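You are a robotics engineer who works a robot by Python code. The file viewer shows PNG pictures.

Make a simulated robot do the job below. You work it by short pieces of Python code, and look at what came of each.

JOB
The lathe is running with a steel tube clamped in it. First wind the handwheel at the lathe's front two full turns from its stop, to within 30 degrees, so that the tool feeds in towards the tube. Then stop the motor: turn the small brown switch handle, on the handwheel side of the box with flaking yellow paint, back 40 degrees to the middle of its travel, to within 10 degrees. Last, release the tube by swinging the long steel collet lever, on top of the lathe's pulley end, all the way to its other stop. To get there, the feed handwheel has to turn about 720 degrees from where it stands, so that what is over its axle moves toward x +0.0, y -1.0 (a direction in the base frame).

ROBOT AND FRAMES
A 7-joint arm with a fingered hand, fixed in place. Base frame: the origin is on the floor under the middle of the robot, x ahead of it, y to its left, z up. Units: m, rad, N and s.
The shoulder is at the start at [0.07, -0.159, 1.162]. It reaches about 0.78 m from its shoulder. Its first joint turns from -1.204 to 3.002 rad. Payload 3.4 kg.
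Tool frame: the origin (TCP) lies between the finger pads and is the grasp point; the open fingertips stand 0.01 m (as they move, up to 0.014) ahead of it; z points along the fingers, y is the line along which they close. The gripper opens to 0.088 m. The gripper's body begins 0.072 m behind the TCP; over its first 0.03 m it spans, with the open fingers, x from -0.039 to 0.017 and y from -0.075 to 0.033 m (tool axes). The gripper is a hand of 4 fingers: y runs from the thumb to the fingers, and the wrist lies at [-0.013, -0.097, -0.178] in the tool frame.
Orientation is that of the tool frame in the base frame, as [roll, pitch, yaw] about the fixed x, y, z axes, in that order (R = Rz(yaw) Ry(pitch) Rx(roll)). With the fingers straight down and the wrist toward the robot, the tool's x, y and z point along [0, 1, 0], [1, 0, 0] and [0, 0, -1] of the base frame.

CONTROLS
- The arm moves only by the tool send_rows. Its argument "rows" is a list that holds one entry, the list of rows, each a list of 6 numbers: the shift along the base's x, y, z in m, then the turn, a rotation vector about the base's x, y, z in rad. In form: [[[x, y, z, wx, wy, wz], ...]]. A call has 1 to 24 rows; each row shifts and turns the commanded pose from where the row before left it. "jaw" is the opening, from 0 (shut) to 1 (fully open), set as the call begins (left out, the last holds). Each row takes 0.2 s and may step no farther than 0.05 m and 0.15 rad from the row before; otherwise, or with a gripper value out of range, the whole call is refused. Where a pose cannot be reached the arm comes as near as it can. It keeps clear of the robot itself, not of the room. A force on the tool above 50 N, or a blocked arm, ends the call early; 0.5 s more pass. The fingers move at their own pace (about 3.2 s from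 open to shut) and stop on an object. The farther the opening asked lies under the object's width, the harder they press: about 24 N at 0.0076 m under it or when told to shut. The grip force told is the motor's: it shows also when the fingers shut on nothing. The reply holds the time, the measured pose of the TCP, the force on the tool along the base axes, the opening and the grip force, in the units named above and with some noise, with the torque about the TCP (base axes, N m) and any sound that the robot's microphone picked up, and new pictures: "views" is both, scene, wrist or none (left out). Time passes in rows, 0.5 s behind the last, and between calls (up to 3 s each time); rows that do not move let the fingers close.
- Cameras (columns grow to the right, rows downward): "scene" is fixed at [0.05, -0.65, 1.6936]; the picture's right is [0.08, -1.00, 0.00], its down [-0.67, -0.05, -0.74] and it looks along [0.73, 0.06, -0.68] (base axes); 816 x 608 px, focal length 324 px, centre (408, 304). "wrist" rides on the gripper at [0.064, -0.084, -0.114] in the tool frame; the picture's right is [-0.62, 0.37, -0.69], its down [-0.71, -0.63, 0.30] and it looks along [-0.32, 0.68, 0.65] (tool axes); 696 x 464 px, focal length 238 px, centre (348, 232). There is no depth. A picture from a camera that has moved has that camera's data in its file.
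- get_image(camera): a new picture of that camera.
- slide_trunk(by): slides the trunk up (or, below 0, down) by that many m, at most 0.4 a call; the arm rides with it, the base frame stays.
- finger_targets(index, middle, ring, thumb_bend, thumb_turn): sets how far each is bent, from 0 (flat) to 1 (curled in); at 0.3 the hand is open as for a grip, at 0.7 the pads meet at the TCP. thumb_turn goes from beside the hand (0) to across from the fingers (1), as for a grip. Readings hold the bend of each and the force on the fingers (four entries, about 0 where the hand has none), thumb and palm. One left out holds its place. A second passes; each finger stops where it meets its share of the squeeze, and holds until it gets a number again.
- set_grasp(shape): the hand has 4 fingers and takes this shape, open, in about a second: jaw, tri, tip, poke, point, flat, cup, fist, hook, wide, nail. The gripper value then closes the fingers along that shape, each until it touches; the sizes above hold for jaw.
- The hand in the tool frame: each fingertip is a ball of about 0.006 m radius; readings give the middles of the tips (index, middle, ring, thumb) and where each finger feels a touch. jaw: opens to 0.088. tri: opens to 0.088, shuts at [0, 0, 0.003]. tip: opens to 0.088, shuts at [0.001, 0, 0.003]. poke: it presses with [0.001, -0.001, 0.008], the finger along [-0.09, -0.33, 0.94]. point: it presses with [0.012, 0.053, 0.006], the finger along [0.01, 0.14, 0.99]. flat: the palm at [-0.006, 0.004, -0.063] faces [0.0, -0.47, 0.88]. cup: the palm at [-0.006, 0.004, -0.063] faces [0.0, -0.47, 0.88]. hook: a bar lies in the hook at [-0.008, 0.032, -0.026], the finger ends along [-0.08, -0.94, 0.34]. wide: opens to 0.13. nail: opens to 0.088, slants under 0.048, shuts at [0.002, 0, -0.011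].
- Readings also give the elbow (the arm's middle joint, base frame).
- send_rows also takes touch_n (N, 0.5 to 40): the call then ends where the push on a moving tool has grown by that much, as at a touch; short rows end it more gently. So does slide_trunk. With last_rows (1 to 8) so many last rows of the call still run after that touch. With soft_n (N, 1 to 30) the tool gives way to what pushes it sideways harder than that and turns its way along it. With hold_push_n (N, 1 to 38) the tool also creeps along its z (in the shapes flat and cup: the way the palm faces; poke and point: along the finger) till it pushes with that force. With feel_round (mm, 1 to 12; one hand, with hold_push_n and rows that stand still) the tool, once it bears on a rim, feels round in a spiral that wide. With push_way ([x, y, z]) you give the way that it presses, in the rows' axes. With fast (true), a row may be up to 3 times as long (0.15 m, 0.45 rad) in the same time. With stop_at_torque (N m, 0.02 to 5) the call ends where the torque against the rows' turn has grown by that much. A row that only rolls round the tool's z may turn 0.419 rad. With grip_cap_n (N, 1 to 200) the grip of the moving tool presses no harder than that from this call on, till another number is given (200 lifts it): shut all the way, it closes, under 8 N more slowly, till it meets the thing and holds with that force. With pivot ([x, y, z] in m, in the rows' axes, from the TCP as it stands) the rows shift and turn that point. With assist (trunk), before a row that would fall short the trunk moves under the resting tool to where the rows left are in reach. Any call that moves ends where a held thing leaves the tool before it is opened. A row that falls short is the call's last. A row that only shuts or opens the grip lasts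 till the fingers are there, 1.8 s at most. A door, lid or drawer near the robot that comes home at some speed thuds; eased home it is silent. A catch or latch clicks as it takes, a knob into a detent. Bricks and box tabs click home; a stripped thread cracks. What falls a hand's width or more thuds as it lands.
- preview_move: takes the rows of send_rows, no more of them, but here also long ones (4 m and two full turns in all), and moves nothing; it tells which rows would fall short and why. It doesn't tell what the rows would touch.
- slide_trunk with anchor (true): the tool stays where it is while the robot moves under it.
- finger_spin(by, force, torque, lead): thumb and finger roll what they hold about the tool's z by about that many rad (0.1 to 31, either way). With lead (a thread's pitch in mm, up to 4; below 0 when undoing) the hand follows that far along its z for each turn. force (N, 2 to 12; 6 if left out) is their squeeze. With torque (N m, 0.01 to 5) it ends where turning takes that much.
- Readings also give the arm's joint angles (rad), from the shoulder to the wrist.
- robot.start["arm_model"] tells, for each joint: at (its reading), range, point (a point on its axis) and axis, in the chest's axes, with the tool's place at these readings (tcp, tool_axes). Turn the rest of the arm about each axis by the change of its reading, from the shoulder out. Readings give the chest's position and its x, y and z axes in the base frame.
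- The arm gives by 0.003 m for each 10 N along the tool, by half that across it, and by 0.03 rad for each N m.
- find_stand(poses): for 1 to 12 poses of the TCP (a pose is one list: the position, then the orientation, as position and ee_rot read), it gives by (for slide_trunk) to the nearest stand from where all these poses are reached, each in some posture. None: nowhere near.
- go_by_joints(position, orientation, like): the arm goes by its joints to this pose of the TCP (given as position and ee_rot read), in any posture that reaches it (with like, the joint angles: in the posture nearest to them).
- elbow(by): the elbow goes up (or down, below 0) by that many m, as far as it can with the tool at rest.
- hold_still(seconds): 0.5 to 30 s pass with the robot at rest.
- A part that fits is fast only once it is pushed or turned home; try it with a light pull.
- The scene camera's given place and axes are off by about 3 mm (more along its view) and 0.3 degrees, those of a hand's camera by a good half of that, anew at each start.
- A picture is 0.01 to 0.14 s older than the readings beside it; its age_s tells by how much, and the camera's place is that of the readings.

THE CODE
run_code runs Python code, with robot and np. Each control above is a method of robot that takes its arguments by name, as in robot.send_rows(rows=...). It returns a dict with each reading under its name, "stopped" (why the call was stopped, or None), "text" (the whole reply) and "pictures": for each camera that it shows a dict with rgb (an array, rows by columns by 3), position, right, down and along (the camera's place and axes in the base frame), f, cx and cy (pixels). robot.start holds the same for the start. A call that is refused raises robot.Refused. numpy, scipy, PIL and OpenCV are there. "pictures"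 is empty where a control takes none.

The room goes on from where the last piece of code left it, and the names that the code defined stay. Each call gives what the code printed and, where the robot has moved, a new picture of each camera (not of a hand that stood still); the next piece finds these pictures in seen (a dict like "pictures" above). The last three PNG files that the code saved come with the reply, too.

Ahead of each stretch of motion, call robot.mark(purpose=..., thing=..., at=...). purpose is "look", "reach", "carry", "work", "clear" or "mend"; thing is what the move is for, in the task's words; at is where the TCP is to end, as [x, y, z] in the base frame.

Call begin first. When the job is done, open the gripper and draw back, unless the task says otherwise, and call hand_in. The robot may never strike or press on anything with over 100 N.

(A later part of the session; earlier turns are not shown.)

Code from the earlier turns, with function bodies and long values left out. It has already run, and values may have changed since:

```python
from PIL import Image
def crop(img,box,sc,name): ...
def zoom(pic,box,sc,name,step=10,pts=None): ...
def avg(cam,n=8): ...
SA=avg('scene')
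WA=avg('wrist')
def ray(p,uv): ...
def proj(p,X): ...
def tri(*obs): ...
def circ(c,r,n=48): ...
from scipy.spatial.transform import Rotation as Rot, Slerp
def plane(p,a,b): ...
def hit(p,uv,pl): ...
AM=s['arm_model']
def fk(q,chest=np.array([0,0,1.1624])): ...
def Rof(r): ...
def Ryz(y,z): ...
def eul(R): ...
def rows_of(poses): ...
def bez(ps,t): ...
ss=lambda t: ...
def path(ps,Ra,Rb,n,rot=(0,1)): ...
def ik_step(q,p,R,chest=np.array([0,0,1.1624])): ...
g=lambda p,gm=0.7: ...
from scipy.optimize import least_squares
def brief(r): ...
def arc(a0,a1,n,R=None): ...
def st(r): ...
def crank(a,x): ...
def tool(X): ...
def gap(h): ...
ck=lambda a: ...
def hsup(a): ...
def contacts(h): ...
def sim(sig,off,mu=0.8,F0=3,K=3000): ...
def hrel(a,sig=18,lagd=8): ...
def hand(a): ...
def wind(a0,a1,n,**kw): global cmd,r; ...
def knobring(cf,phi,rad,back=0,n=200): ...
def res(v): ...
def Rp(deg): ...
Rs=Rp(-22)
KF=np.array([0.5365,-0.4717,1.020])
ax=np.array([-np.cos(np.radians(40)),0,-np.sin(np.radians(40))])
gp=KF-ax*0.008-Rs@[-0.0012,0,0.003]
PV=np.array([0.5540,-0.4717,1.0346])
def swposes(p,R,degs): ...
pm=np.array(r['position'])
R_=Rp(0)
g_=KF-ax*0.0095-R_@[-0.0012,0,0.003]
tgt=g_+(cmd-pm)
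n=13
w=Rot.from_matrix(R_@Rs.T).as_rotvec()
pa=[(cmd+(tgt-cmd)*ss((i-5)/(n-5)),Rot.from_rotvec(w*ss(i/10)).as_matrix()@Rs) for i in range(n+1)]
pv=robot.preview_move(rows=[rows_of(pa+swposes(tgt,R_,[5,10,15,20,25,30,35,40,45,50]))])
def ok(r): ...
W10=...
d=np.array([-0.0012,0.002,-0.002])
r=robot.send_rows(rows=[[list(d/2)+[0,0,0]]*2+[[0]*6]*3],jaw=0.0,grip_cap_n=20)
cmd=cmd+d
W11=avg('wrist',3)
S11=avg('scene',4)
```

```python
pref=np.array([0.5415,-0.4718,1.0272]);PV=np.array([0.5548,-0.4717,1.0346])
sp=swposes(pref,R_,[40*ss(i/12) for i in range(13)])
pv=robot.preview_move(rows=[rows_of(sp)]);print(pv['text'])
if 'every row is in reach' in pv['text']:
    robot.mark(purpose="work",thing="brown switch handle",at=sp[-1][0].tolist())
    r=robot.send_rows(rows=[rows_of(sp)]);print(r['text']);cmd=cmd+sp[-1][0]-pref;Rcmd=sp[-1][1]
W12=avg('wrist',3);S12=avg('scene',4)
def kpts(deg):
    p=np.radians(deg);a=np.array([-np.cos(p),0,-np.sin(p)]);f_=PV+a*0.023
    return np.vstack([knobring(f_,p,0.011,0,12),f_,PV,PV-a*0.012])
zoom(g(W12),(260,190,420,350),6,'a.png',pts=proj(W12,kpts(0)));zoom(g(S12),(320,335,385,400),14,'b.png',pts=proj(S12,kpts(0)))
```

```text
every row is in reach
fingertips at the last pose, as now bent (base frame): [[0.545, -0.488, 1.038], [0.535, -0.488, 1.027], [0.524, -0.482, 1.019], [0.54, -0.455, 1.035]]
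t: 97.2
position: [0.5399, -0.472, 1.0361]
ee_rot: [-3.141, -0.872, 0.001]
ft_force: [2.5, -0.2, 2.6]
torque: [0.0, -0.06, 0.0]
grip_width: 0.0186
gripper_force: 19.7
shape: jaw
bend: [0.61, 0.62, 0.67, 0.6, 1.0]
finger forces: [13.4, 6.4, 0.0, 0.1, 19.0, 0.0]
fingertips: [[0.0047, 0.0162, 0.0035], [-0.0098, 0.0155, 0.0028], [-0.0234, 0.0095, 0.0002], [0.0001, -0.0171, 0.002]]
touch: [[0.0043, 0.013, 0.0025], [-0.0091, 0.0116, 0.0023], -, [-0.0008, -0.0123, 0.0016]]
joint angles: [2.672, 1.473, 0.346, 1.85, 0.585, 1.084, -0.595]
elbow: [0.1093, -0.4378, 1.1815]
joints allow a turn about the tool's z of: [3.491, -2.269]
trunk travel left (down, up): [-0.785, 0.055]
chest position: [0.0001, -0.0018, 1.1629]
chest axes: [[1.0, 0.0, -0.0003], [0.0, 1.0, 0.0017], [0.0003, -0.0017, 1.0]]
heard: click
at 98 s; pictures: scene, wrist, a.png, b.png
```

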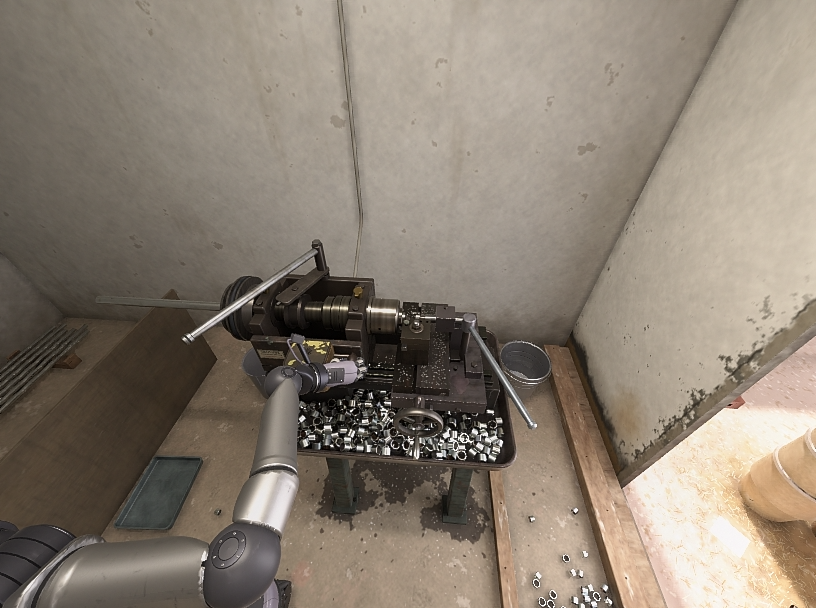

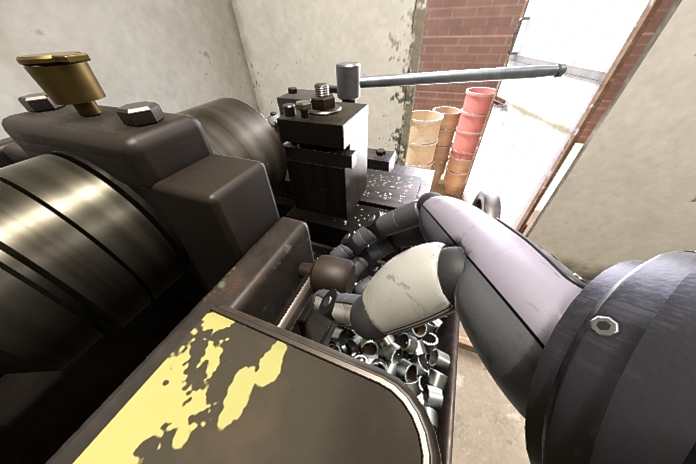

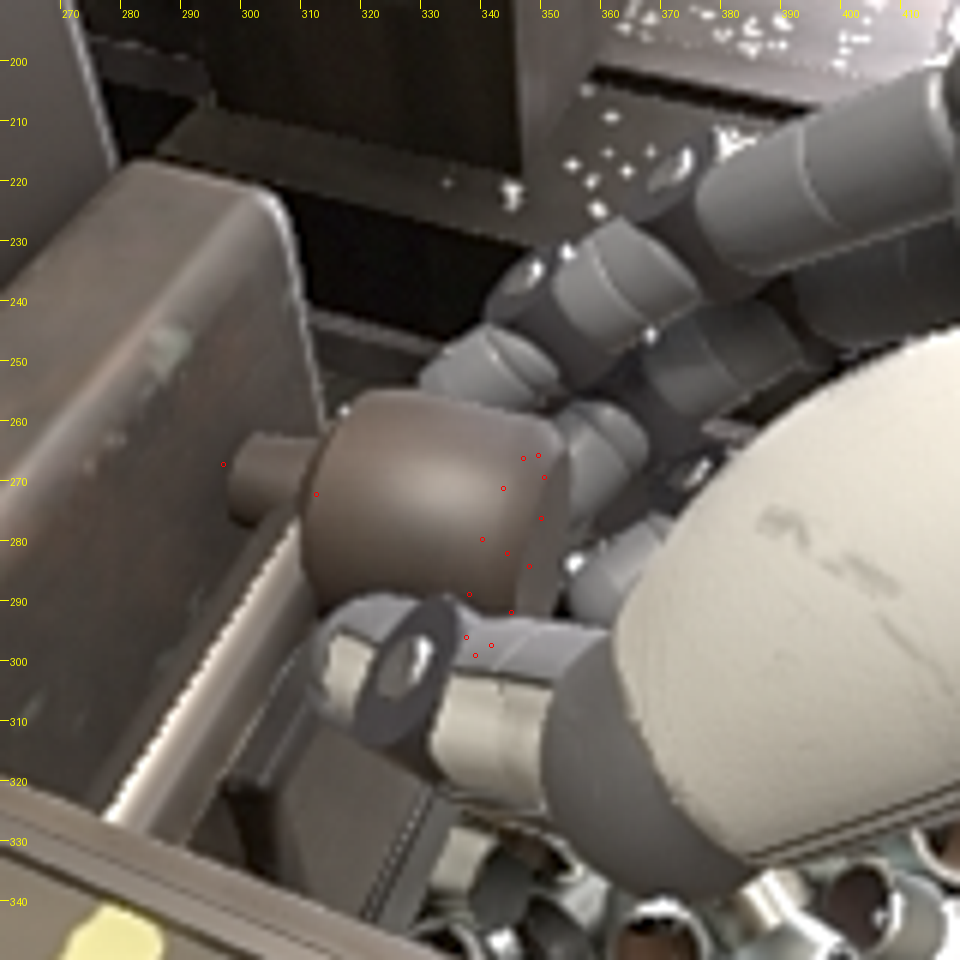

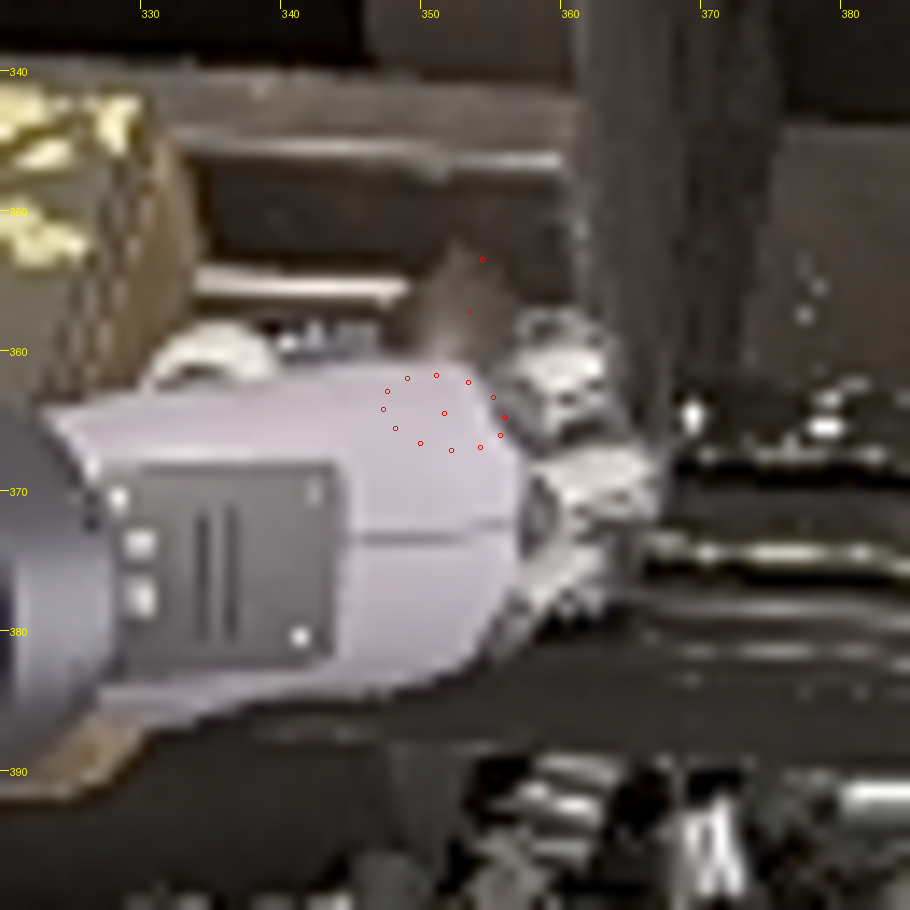

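```python
ims=[]
for i in range(12):
    p_=robot.get_image(camera='wrist')
    if i%4==3: ims.append(g(p_['pictures']['wrist'])['rgb'][80:330,0:300]); print(p_.get('t'))
Image.fromarray(np.hstack(ims).astype(np.uint8)).resize((1800,500)).save('c.png')
# correct the first wrist view with points measured close up
K=[((0.5365,-0.4717,1.020),(277.8,299.8)),((0.5622,-0.471,1.0428),(289,289.5)),((0.4775,-0.4007,1.0497),(238.8,299.3)),((0.4775,-0.4006,1.0077),(231,302.3)),((0.367,-0.6465,0.8935),(264.8,414.3)),((0.5696,-0.4894,1.0596),(301.5,289.5))]
def adj(v):
    R=Rot.from_rotvec(v[:3]);return dict(WA,position=WA['position']+v[3:],right=R.apply(WA['right']),down=R.apply(WA['down']),along=R.apply(WA['along']))
f=least_squares(lambda v:np.r_[np.concatenate([proj(adj(v),X)-u for X,u in K])/0.6,v[:3]/0.005,v[3:]/0.003],np.zeros(6));print(f.x,f.fun.round(1));WB=adj(f.x)
pl=plane(WB,(114,165),(341,158.5))
LA=hit(SA,(192.5,336.3),pl);LB=hit(SA,(315,251),pl);print(LA,LB,'end',hit(SA,(184.7,341.5),pl))
print('post top',tri((SA,(316.7,242)),(WB,(347.3,152.6))),'pin',tri((SA,(294.8,288.2)),(WB,(288,174.5))),'post base',tri((SA,(322,268)),(WB,(322,172))))
pts=np.array([LA+(LB-LA)*t for t in np.linspace(0,1,12)])
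zoom(g(S12),(175,230,385,355),7,'a.png',pts=proj(SA,pts));zoom(g(WB),(225,120,365,230),9,'b.png',pts=proj(WB,pts))
```

```text
None
None
None
[ 0.0074  0.0009 -0.0056  0.0015  0.0011  0.0015] [-0.  -0.8  0.6 -2.2  1.5  1.1  0.5  0.4 -2.1  0.8 -0.7  0.2  1.5  0.2 -1.1  0.5  0.4  0.5]
[ 0.4636 -0.1699  1.1903] [ 0.7894 -0.3341  1.1944] end [ 0.4483 -0.1627  1.191 ]
post top (array([ 0.8011, -0.3401,  1.2182]), [array([-0. , -0.6]), array([-0.6,  0.5])]) pin (array([ 0.7025, -0.2919,  1.1321]), [array([ 0.2, -0.7]), array([-0.8,  0.5])]) post base (array([ 0.7991, -0.3395,  1.1302]), [array([ 0. , -0.2]), array([-0.2,  0.2])])
at 99 s; pictures: c.png, a.png, b.png
```

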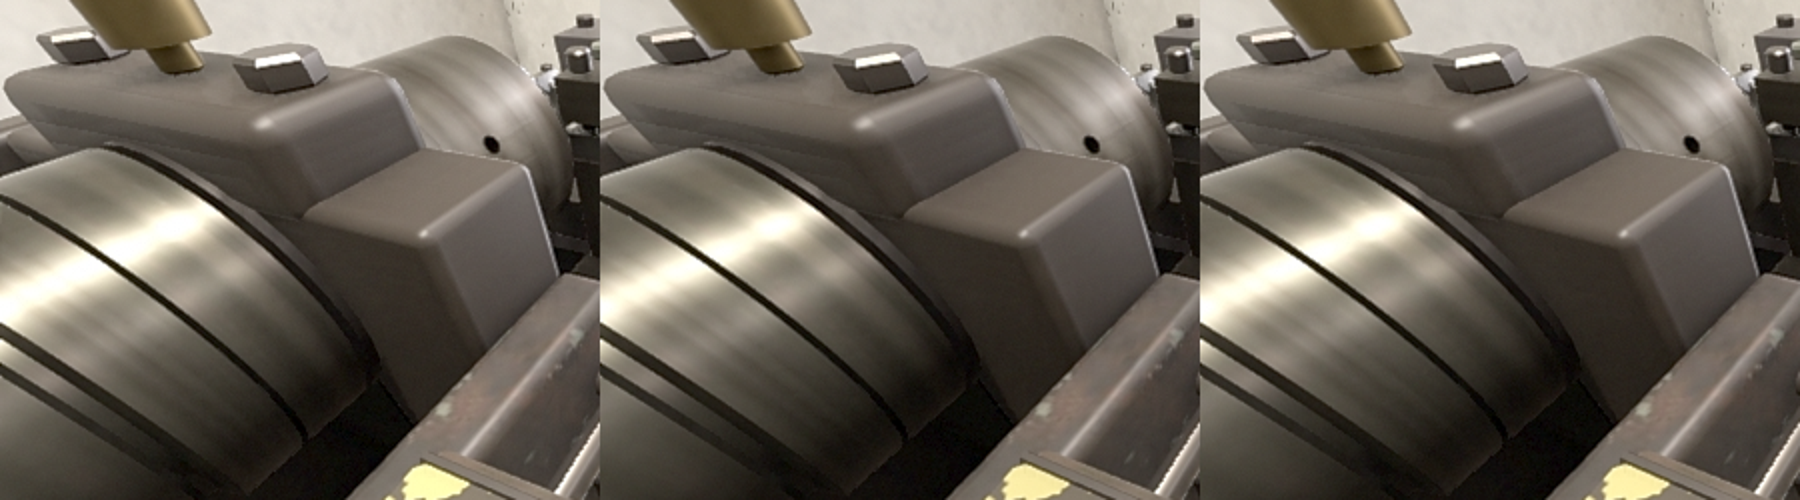

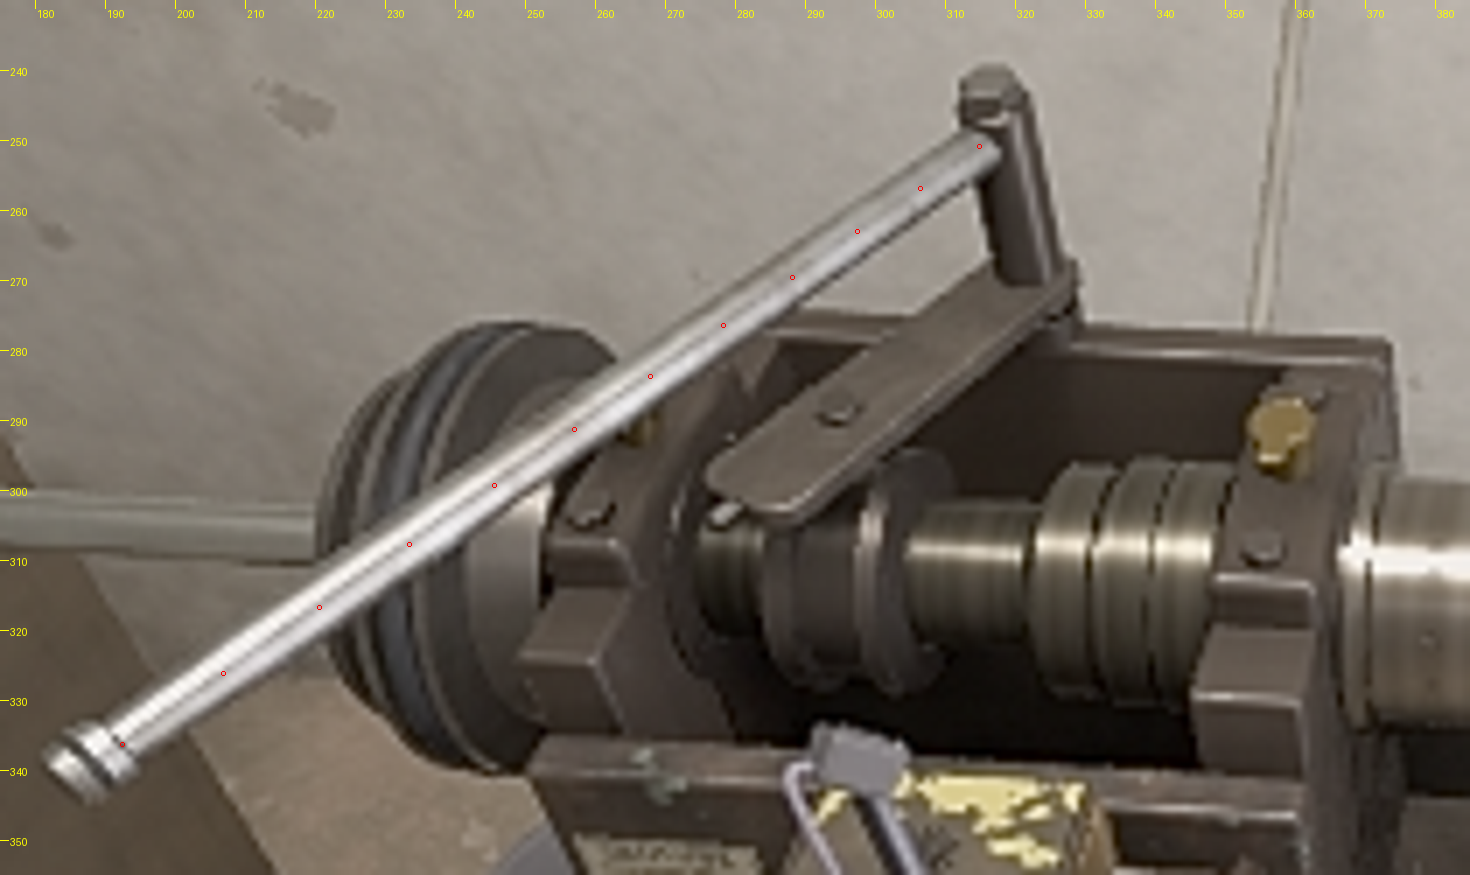

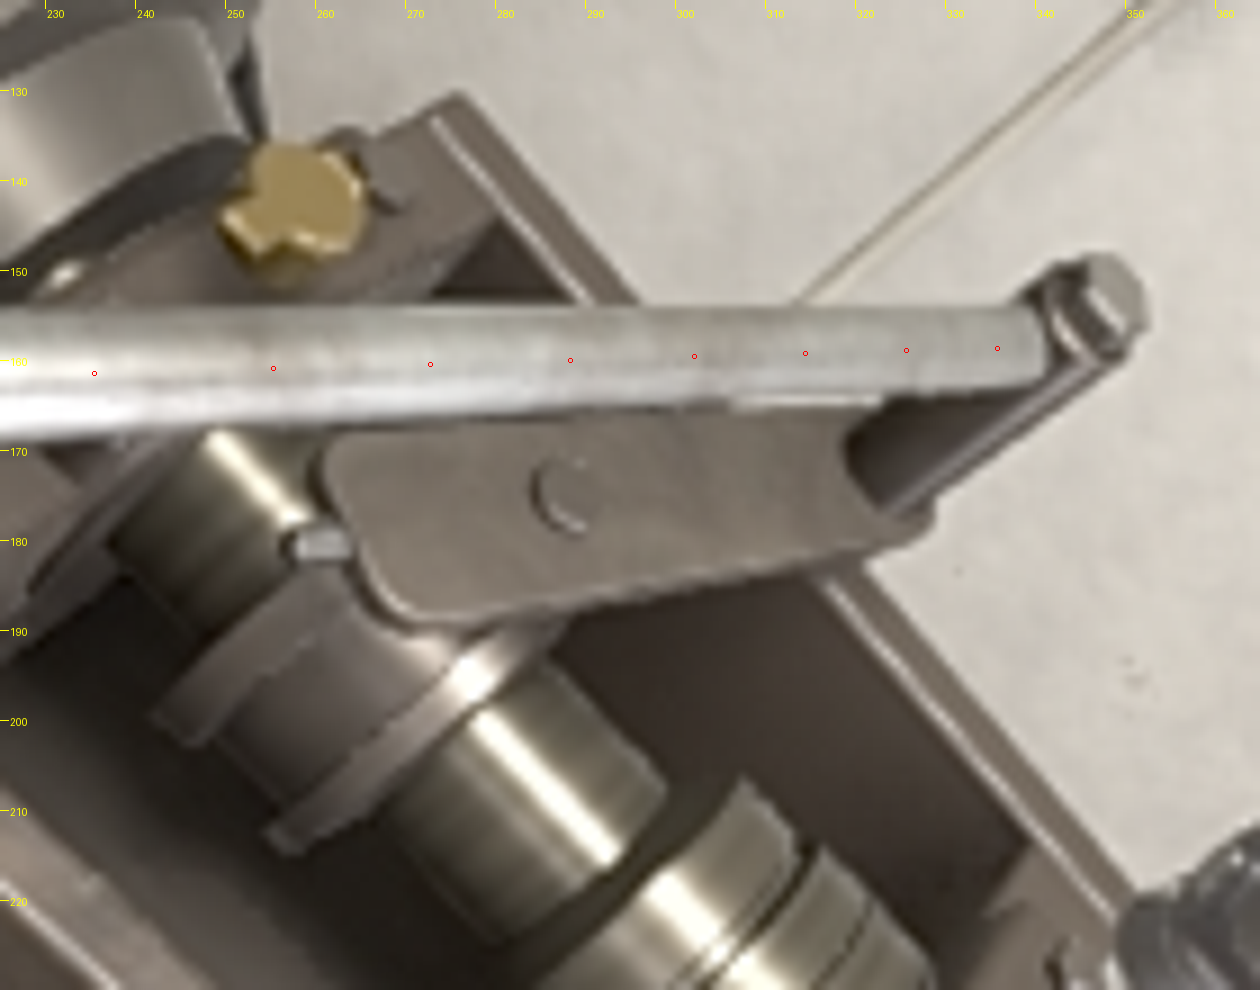

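```python
LP=np.array([0.800,-0.3397,1.191]);A0=26.8;RG=0.345
def lever_pose(a,pit,roll,depth=0.027,rg=None,follow=1.0):
    rg=rg or RG
    u=np.array([np.cos(np.radians(a)),-np.sin(np.radians(a)),0])
    R=Rot.from_rotvec([0,0,-np.radians(a)]).as_matrix()@Rot.from_rotvec([np.radians(roll),0,0]).as_matrix()@Rp(pit)
    return LP-rg*u-R@[0,0.002,-depth],R
lo,hi=np.array(AM['range']).T
back=cmd-0.05*Rcmd[:,2]+[0,-0.003,0]
for pit,roll in ((70,0),(70,15),(70,30),(60,15),(80,15),(80,30)):
    gl,Rg=lever_pose(A0,pit,roll);prel=gl-0.075*Rg[:,2]
    pa=path([cmd,back],Rcmd,Rcmd,2)+path([back,[0.46,-0.45,1.24],[0.45,-0.30,1.30],prel],Rcmd,Rg,12)[1:]+[(gl,Rg)]+[lever_pose(a,pit,roll) for a in (20,10,0,-10,-20,-30)]
    q=r['joint angles'];Q=[]
    for p,R in pa: q,e=ik_step(q,p,R);Q.append(q)
    Q=np.array(Q)
    print(pit,roll,Q[15].round(2),'elb',fk(Q[15])[2][3],'wr',fk(Q[15])[2][5],'margin',np.minimum(Q-lo,hi-Q).min(0).round(2))
    print('   ',robot.preview_move(rows=[rows_of(pa)])['text'].split('\n')[0])
```

```text
70 0 [ 2.5   0.38  0.77  1.53  1.91  1.87 -0.31] elb [ 0.2466 -0.2419  1.3644] wr [ 0.48   -0.0673  1.3284] margin [0.   0.74 1.71 0.52 0.9  0.   1.01]
    every row is in reach
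70 15 [ 2.51  0.55  0.87  1.61  1.92  1.76 -0.23] elb [ 0.2323 -0.2844  1.3538] wr [ 0.4625 -0.102   1.3493] margin [0.   0.74 1.65 0.52 0.88 0.09 0.86]
    every row is in reach
70 30 [ 2.56  0.69  0.88  1.69  1.96  1.59 -0.18] elb [ 0.2105 -0.3192  1.3446] wr [ 0.4431 -0.1404  1.3594] margin [0.   0.74 1.65 0.52 0.85 0.19 0.67]
    every row is in reach
60 15 [ 2.52  0.56  0.88  1.71  1.8   1.74 -0.06] elb [ 0.2283 -0.2877  1.3549] wr [ 0.4435 -0.0887  1.3367] margin [0.   0.74 1.62 0.51 0.98 0.12 0.96]
    every row is in reach
80 15 [ 2.48  0.53  0.87  1.49  2.03  1.82 -0.39] elb [ 0.2399 -0.2791  1.3506] wr [ 0.4836 -0.1153  1.3579] margin [0.01 0.74 1.67 0.53 0.8  0.03 0.76]
    every row is in reach
80 30 [ 2.53  0.67  0.87  1.58  2.09  1.64 -0.37] elb [ 0.2174 -0.3146  1.3432] wr [ 0.4632 -0.1556  1.3672] margin [0.   0.74 1.67 0.36 0.74 0.16 0.46]
    every row is in reach
at 99 s; pictures: scene, wrist
```

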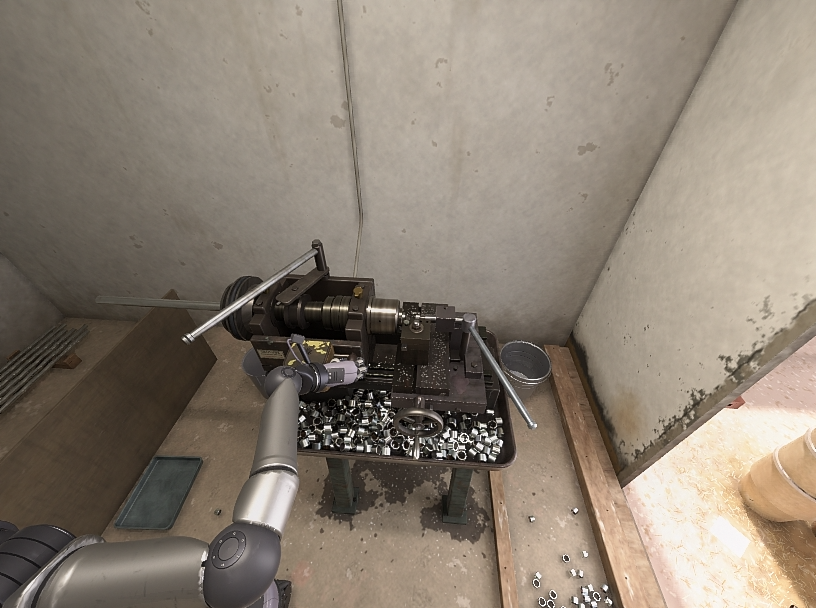

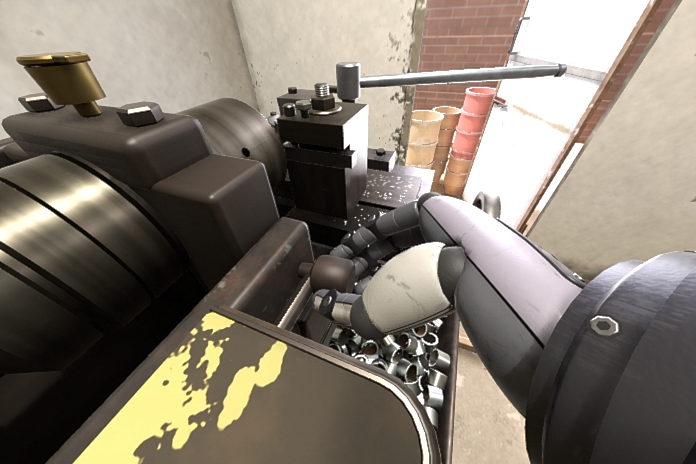

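```python
PIT,ROLL=68,20
gl,Rg=lever_pose(A0,PIT,ROLL)
uL=np.array([np.cos(np.radians(A0)),-np.sin(np.radians(A0)),0])
dn=Rg[:,2]-uL*(Rg[:,2]@uL);dn/=np.linalg.norm(dn)
cmd=np.array([0.5392,-0.472,1.0365])
back=cmd-0.04*Rcmd[:,2]+[0,-0.002,0]
pa1=[(cmd,Rcmd)]*3+path([cmd,back],Rcmd,Rcmd,5)
pa2=path([back,[0.46,-0.485,1.17],[0.47,-0.36,1.32],gl-dn*0.15,gl],Rcmd,Rg,22,rot=(0,0.85))
sph=[((0,-0.04,0.003),0.008),((0,-0.04,-0.04),0.014),((0.005,0.04,0.003),0.008),((-0.023,0.04,0),0.008),((-0.01,0.04,-0.035),0.022),((-0.03,0.0,-0.078),0.012),((0.005,0,-0.078),0.012),((-0.013,-0.055,-0.12),0.04),((0.07,-0.095,-0.125),0.022),((-0.013,-0.097,-0.178),0.055)]
def dbox(p): return np.linalg.norm(np.maximum(np.maximum([0.475,-0.425,0.985]-p,p-[0.8,-0.315,1.075]),0))
def dlev(p): t=np.clip((LP-p)@uL,0,0.395);return np.linalg.norm(p-(LP-t*uL))-0.0105
q=r['joint angles']
for i,(p,R) in enumerate(pa2):
    q,e=ik_step(q,p,R);J=fk(q)[2]
    L=[(p+R@c_,r_) for c_,r_ in sph]+[(J[3]+(J[5]-J[3])*t,0.06) for t in np.linspace(0,1,6)]
    if i%2==0: print(i,p,'box',round(min(dbox(c_)-r_ for c_,r_ in L),3),'lever',round(min(dlev(c_)-r_ for c_,r_ in L),3),q.round(2))
rw=np.array(rows_of(pa2));print(np.linalg.norm(rw[:,:3],axis=1).max(),np.linalg.norm(rw[:,3:],axis=1).max())
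print(robot.preview_move(rows=[rows_of([pa1[0]]+pa2+[lever_pose(0,PIT,ROLL)])])['text'])
```

```text
0 [ 0.5086 -0.474   1.0622] box 0.001 lever 0.157 [ 2.88  1.79  0.42  1.95  0.52  1.27 -0.93]
2 [ 0.5043 -0.4746  1.0723] box 0.002 lever 0.16 [ 2.89  1.79  0.45  1.96  0.56  1.32 -0.95]
4 [ 0.4944 -0.4721  1.1005] box 0.019 lever 0.161 [ 2.93  1.74  0.5   1.96  0.67  1.43 -0.98]
6 [ 0.484  -0.459   1.1421] box 0.061 lever 0.163 [ 2.97  1.6   0.54  1.94  0.86  1.55 -0.94]
8 [ 0.4769 -0.4311  1.1893] box 0.096 lever 0.168 [ 2.96  1.37  0.59  1.87  1.12  1.65 -0.85]
10 [ 0.4744 -0.3877  1.2331] box 0.131 lever 0.14 [ 2.91  1.14  0.68  1.77  1.39  1.73 -0.75]
12 [ 0.4768 -0.3314  1.2626] box 0.16 lever 0.109 [ 2.84  0.92  0.77  1.65  1.61  1.81 -0.65]
14 [ 0.4835 -0.2706  1.2654] box 0.163 lever 0.076 [ 2.75  0.76  0.84  1.58  1.78  1.85 -0.51]
16 [ 0.4921 -0.2228  1.2399] box 0.152 lever 0.041 [ 2.66  0.66  0.88  1.57  1.89  1.83 -0.37]
18 [ 0.4993 -0.1955  1.2052] box 0.135 lever 0.022 [ 2.59  0.62  0.89  1.6   1.92  1.77 -0.26]
20 [ 0.5041 -0.183   1.1784] box 0.123 lever 0.008 [ 2.55  0.6   0.88  1.64  1.92  1.72 -0.2 ]
22 [ 0.5058 -0.1794  1.1682] box 0.119 lever 0.006 [ 2.53  0.6   0.88  1.66  1.91  1.7  -0.18]
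0.031961653633050466 0.05612684906986563
every row is in reach
fingertips at the last pose, as now bent (base frame): [[0.471, -0.344, 1.162], [0.457, -0.341, 1.157], [0.444, -0.336, 1.157], [0.465, -0.313, 1.172]]
at 99 s; pictures: scene, wrist
```

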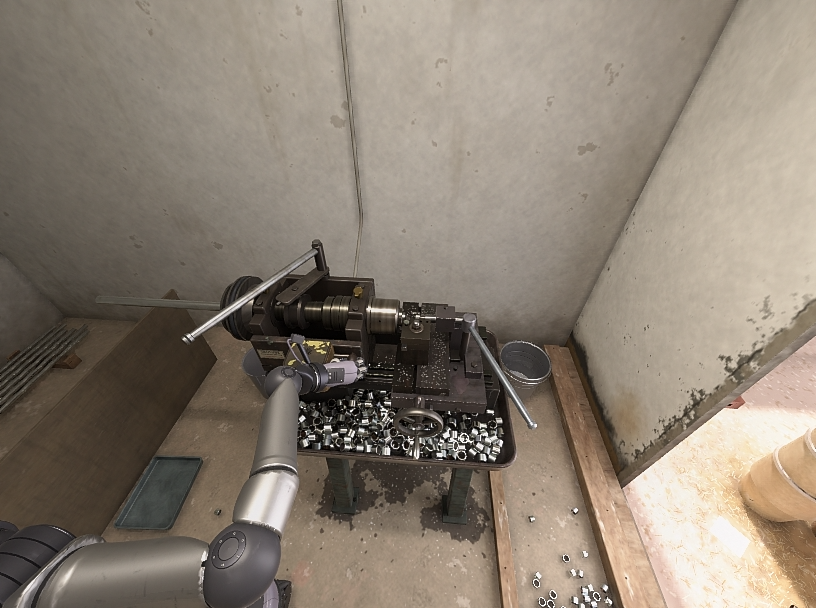

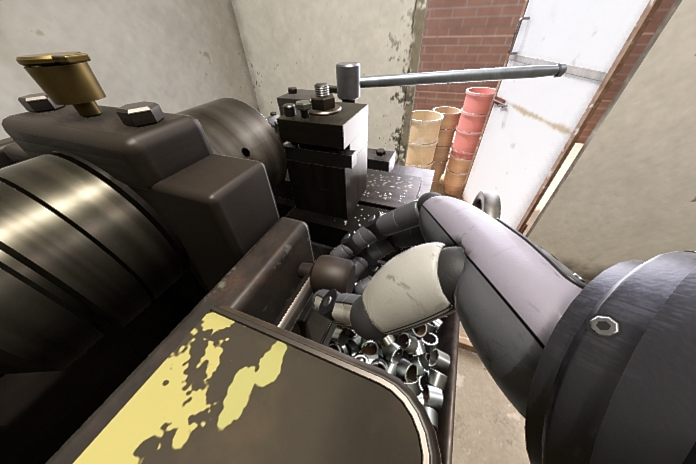

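```python
robot.mark(purpose="clear",thing="brown switch handle",at=back.tolist())
r=robot.send_rows(rows=[rows_of(pa1)],jaw=0.44,views='wrist');brief(r);W13=r['pictures']['wrist']
assert ok(r)
cmd=back
pa2=path([back,[0.44,-0.49,1.16],[0.455,-0.36,1.32],gl-dn*0.15,gl],Rcmd,Rg,19,rot=(0,0.85))
pv=robot.preview_move(rows=[rows_of(pa2+[lever_pose(a,PIT,ROLL) for a in (10,-10,-30)])]);print(pv['text'])
assert 'every row is in reach' in pv['text']
robot.mark(purpose="reach",thing="collet lever",at=gl.tolist())
r=robot.send_rows(rows=[rows_of(pa2)],jaw=0.62);brief(r);cmd=gl;Rcmd=Rg;print(gl)
W14=avg('wrist',3);S14=avg('scene',4)
pts=np.array([LP-uL*t for t in np.arange(0,0.4,0.02)])
zoom(g(W14),(0,0,696,464),2,'a.png',step=50,pts=proj(W14,pts));zoom(g(S14),(320,335,385,400),12,'b.png',pts=proj(S14,kpts(0)));zoom(g(W13),(240,210,380,350),6,'c.png',pts=proj(W13,kpts(0)))
```

```text
{'stopped': None, 't': 102.2, 'position': [0.5084, -0.475, 1.0634], 'ee_rot': [-3.141, -0.872, 0.004], 'ft_force': [-0.7, 0.5, -0.7], 'torque': [0.02, -0.02, 0.0], 'grip_width': 0.0386, 'gripper_force': 0.1, 'shape': 'jaw', 'bend': [0.52, 0.53, 0.52, 0.51, 1.0], 'finger forces': [0.1, 0.0, 0.0, 0.0, 0.0, 0.1], 'fingertips': [[0.0054, 0.0251, 0.0038], [-0.0092, 0.0244, 0.0034], [-0.0229, 0.0266, 0.0003], [0.0001, -0.0262, 0.0024]], 'joint angles': [2.665, 1.717, 0.581, 1.962, 0.557, 1.241, -0.859], 'elbow': [0.0818, -0.4368, 1.128], "joints allow a turn about the tool's z of": [5.061, -4.363], 'chest position': [0.0004, -0.002, 1.1632]}
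every row is in reach
fingertips at the last pose, as now bent (base frame): [[0.521, -0.515, 1.158], [0.509, -0.52, 1.154], [0.497, -0.528, 1.151], [0.492, -0.476, 1.175]]
{'stopped': None, 't': 106.4, 'position': [0.5063, -0.1794, 1.1671], 'ee_rot': [-2.769, -0.36, -0.603], 'ft_force': [-0.5, -0.4, 0.6], 'torque': [0.02, -0.03, -0.02], 'grip_width': 0.0537, 'gripper_force': 0.1, 'shape': 'jaw', 'bend': [0.45, 0.45, 0.45, 0.47, 1.0], 'finger forces': [0.0, 0.0, 0.0, 0.0, 0.1, 0.2], 'fingertips': [[0.0054, 0.0331, 0.0039], [-0.0096, 0.0326, 0.0022], [-0.0235, 0.034, 0.0001], [0.0002, -0.0339, 0.0014]], 'joint angles': [2.498, 0.614, 0.932, 1.656, 1.881, 1.733, -0.162], 'elbow': [0.227, -0.3022, 1.3478], "joints allow a turn about the tool's z of": [3.316, -2.618], 'chest position': [0.0004, -0.0016, 1.1618]}
[ 0.5058 -0.1794  1.1682]
at 106 s; pictures: scene, wrist, a.png, b.png, c.png
```

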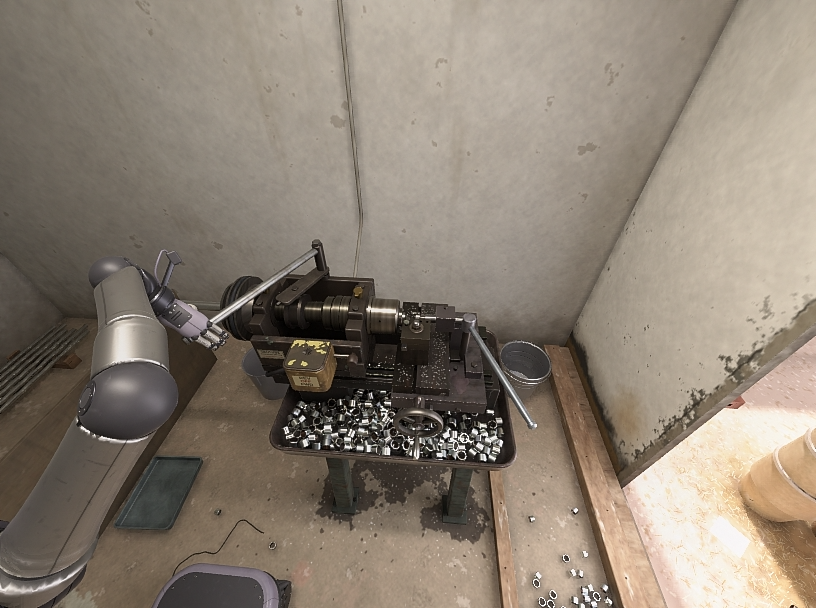

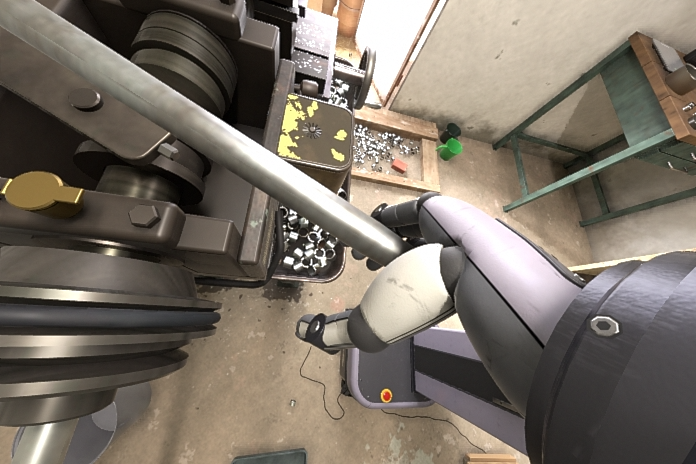

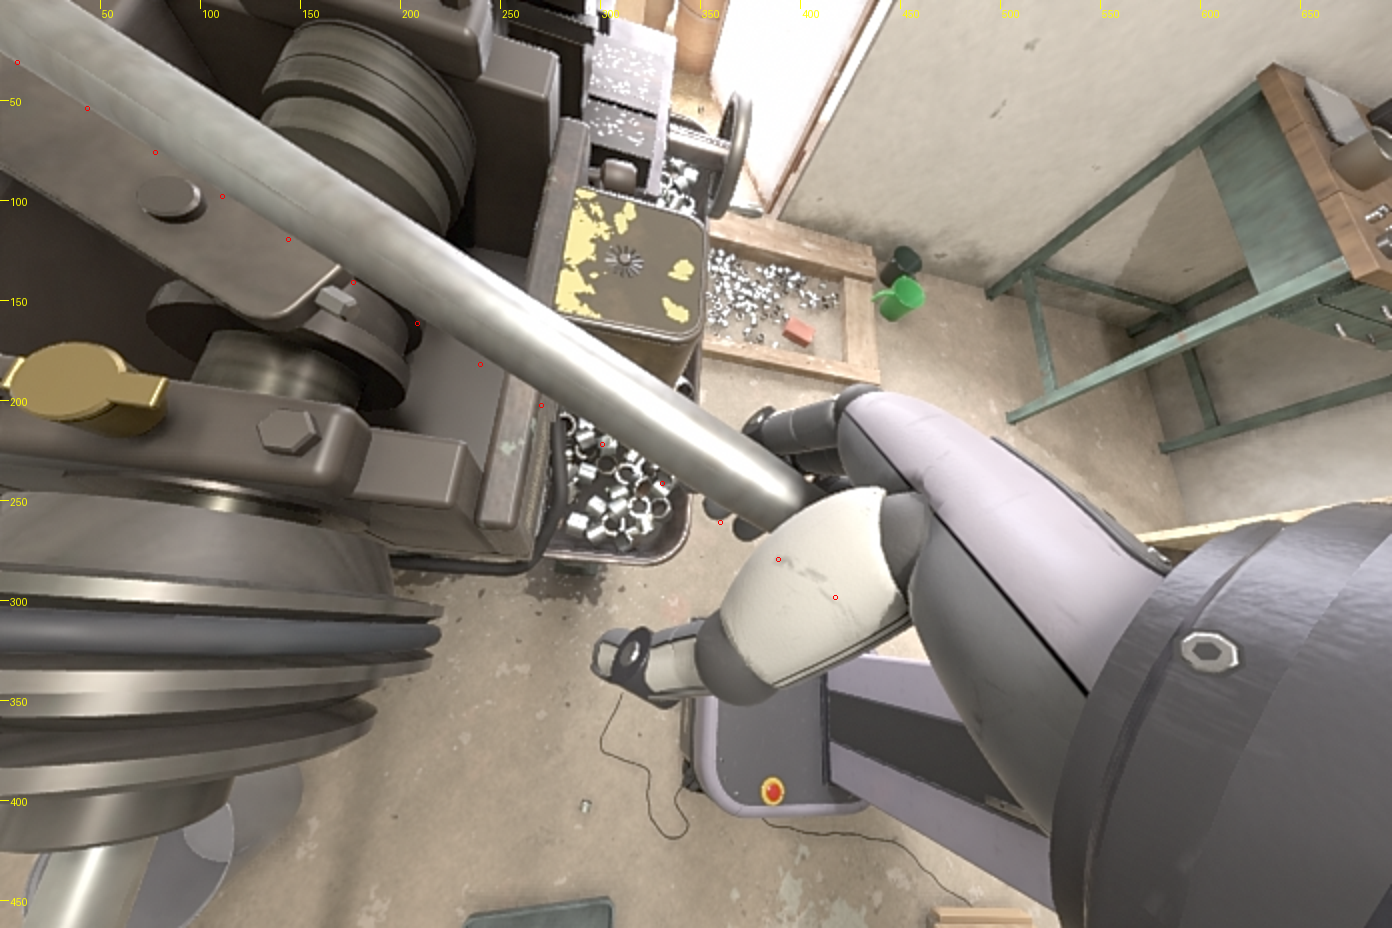

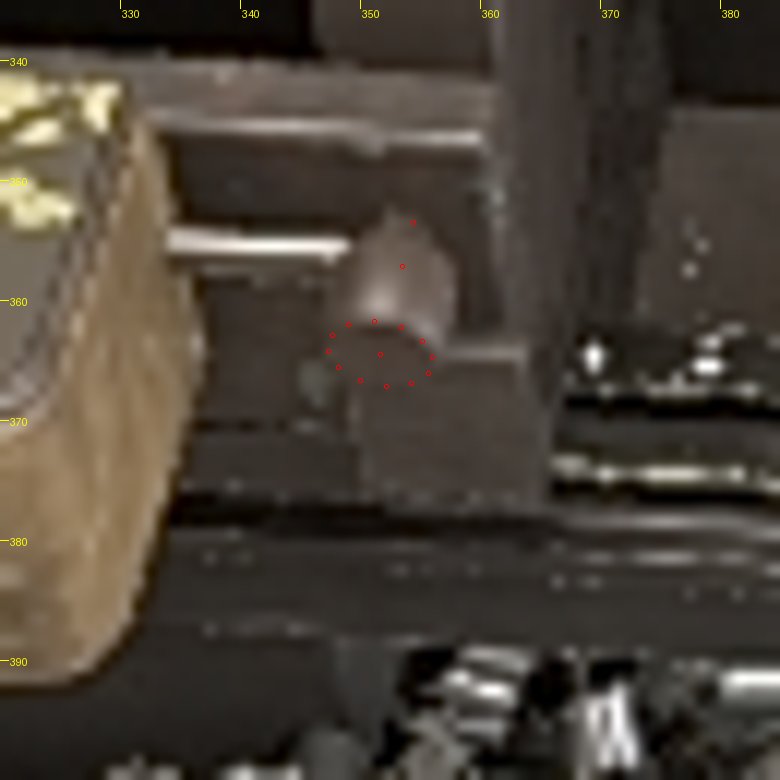

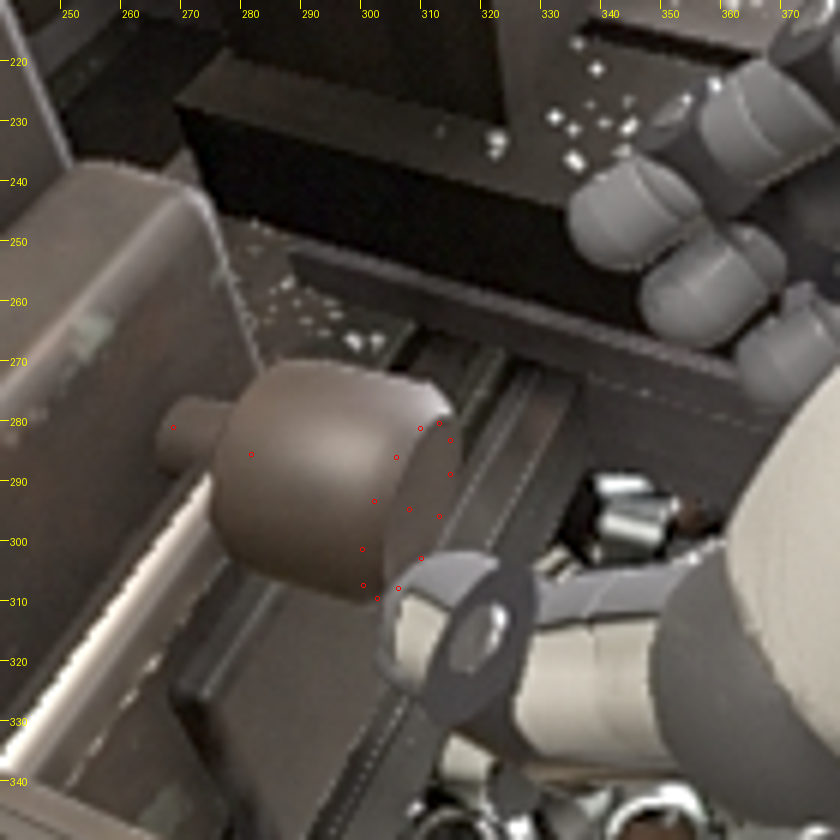

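```python
def midplane(p,e1,e2):
    o,n1=plane(p,*e1);_,n2=plane(p,*e2);n=n1+n2;return (o,n/np.linalg.norm(n)),np.arccos(n1@n2)
pl,angw=midplane(W14,((24,0),(372,216)),((0,27),(352,246)))
LA=hit(SA,(192.5,336.3),pl);LB=hit(SA,(315,251),pl);print(LA,LB)
u=(LB-LA)/np.linalg.norm(LB-LA);print(np.degrees(np.arctan2(-u[1],u[0])),'dia',angw*np.linalg.norm(np.cross(W14['position']-LA,u)))
print('pin',tri((SA,(294.8,288.2)),(W14,(83.5,98))),'blob',tri((SA,(304.2,363.7)),(W14,(340.5,134.5))),'star',tri((SA,(307,351.7)),(W14,(312.5,130.5))))
pm=np.array(r['position']);Rm=Rof(r)
for t in (0,0.02,0.04,0.06): print(tool(LA+u*t))
zoom(g(S14),(140,240,270,370),7,'a.png',pts=proj(S14,pm+np.array(r['fingertips'])@Rm.T))
```

```text
[ 0.4548 -0.1801  1.201 ] [ 0.7851 -0.3359  1.1973]
25.26204341051762 dia 0.019749148832423305
pin (array([ 0.6961, -0.2951,  1.1372]), [array([ 0.1, -0.6]), array([3. , 1.9])]) blob (array([ 0.4943, -0.3718,  1.0775]), [array([ 0., -0.]), array([0.1, 0.1])]) star (array([ 0.5295, -0.3675,  1.0779]), [array([ 0., -0.]), array([-0., -0.])])
[-0.0274  0.0108 -0.0542]
[-0.009   0.0104 -0.0463]
[ 0.0094  0.01   -0.0385]
[ 0.0278  0.0096 -0.0307]
at 106 s; pictures: a.png
```

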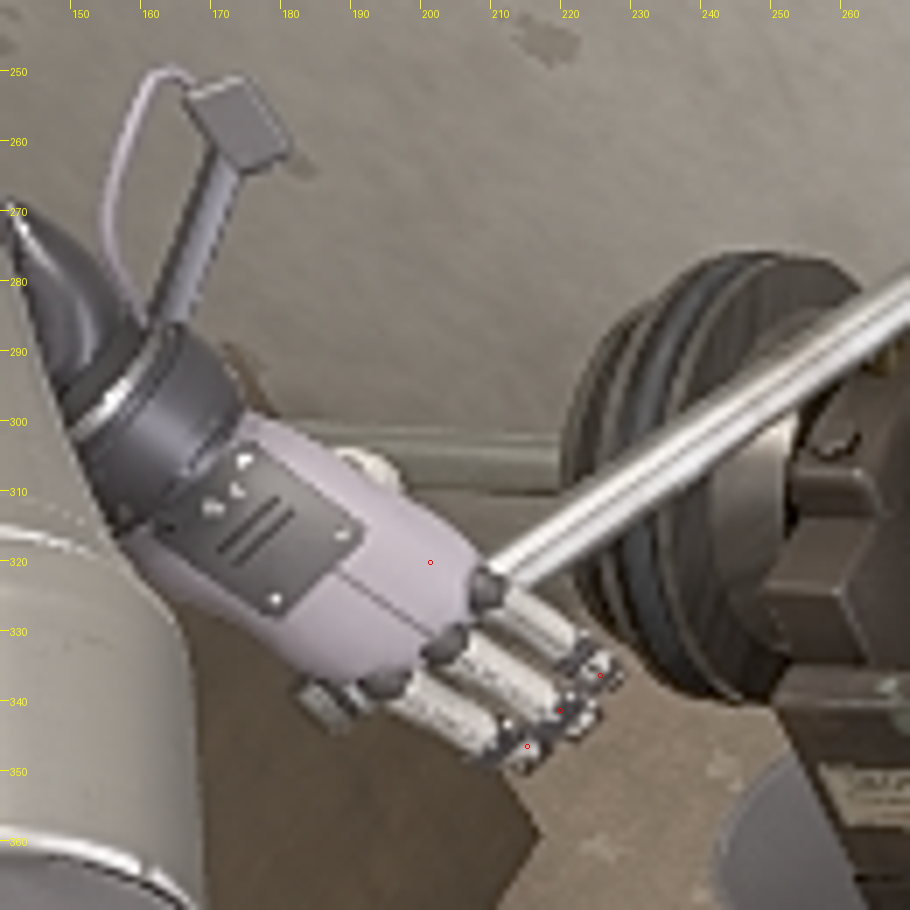

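```python
LP=np.array([0.796,-0.3411,1.2005]);A0=25.26;RG=0.335
gl,Rg=lever_pose(A0,PIT,ROLL,depth=0.029);gl=gl-Rg[:,1]*0.001;print(gl-cmd)
robot.mark(purpose="reach",thing="collet lever",at=gl.tolist())
r=robot.send_rows(rows=[rows_of(path([cmd,gl],Rcmd,Rg,4))+[[0]*6]*4],jaw=0.0,grip_cap_n=24);brief(r);cmd=gl;Rcmd=Rg
```

```text
[ 0.0022 -0.0125  0.0081]
{'stopped': None, 't': 108.6, 'position': [0.5072, -0.193, 1.1754], 'ee_rot': [-2.767, -0.356, -0.579], 'ft_force': [-1.7, -1.9, -2.6], 'mean force': [-0.06, -0.55, -0.37], 'torque': [0.07, -0.05, 0.0], 'grip_width': 0.0007, 'gripper_force': 0.0, 'shape': 'jaw', 'bend': [0.69, 0.71, 0.71, 0.67, 1.0], 'finger forces': [3.0, 0.0, 0.1, 0.0, 0.0, 0.0], 'fingertips': [[0.005, 0.005, 0.0046], [-0.0089, 0.0038, 0.0039], [-0.0231, 0.0017, -0.0002], [0.0001, -0.01, 0.0014]], 'touch': [[0.0071, 0.0097, -0.0221], None, None, None], 'joint angles': [2.513, 0.642, 0.929, 1.642, 1.869, 1.742, -0.225], 'elbow': [0.2257, -0.3091, 1.3443], "joints allow a turn about the tool's z of": [3.316, -2.618], 'chest position': [0.0009, -0.0021, 1.1623]}
at 109 s; pictures: scene, wrist
```

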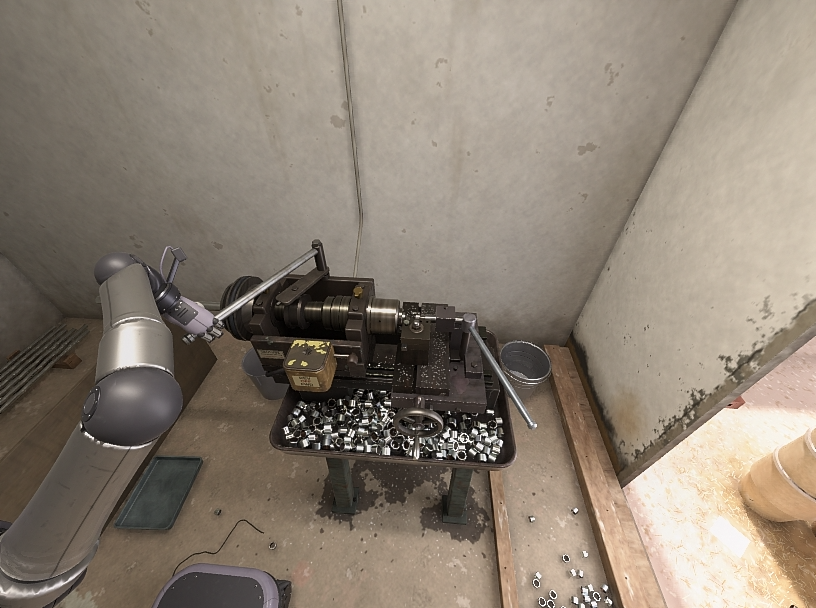

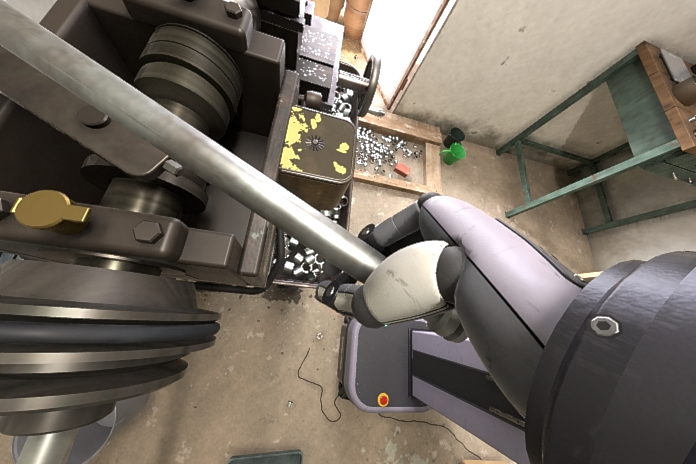

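```python
def larc(a0,a1,n): return [lever_pose(a,PIT,ROLL,depth=0.029) for a in np.linspace(a0,a1,n+1)]
def lang(r):
    p=np.array(r['position'])+Rof(r)@[0,0.003,-0.029]-LP;return np.degrees(np.arctan2(p[1],-p[0])),np.hypot(p[0],p[1]),p[2]
pa=larc(A0,-28,24)
pv=robot.preview_move(rows=[rows_of(pa)]);print(pv['text'].split('\n')[0])
robot.mark(purpose="work",thing="collet lever",at=lever_pose(-5,PIT,ROLL,depth=0.029)[0].tolist())
r=robot.send_rows(rows=[rows_of(pa)],touch_n=16);print(r['text']);print(lang(r))
S15=avg('scene',3);zoom(g(S15),(170,220,400,400),5,'a.png')
```

```text
every row is in reach
t: 110.2
position: [0.5056, -0.1981, 1.1741]
ee_rot: [-2.778, -0.358, -0.506]
ft_force: [5.1, 8.6, 0.4]
torque: [-0.25, 0.1, -0.09]
grip_width: 0.0
gripper_force: 24.1
shape: jaw
bend: [0.72, 0.73, 0.72, 0.69, 1.0]
finger forces: [3.0, 0.0, 0.1, 0.1, 13.3, 0.1]
fingertips: [[0.0048, 0.0008, 0.0016], [-0.009, -0.0022, 0.001], [-0.0224, -0.0022, -0.0001], [-0.0016, -0.0042, 0.0012]]
touch: [[0.0077, 0.0085, -0.0211], -, -, [0.0009, -0.0103, -0.0233]]
joint angles: [2.532, 0.688, 0.92, 1.684, 1.836, 1.728, -0.295]
elbow: [0.2174, -0.3186, 1.3432]
joints allow a turn about the tool's z of: [3.491, -2.443]
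trunk travel left (down, up): [-0.785, 0.055]
chest position: [0.0026, 0.0006, 1.1615]
chest axes: [[1.0, -0.0003, -0.0023], [0.0003, 1.0, -0.0014], [0.0023, 0.0014, 1.0]]
stopped in row 3: the force on the tool changed by as much as was asked; the commanded pose now lies on the row's line, as far along as the tool got
(np.float64(24.04241116339754), np.float64(0.33368726431501194), np.float64(-0.002013545733324129))
at 110 s; pictures: scene, wrist, a.png
```

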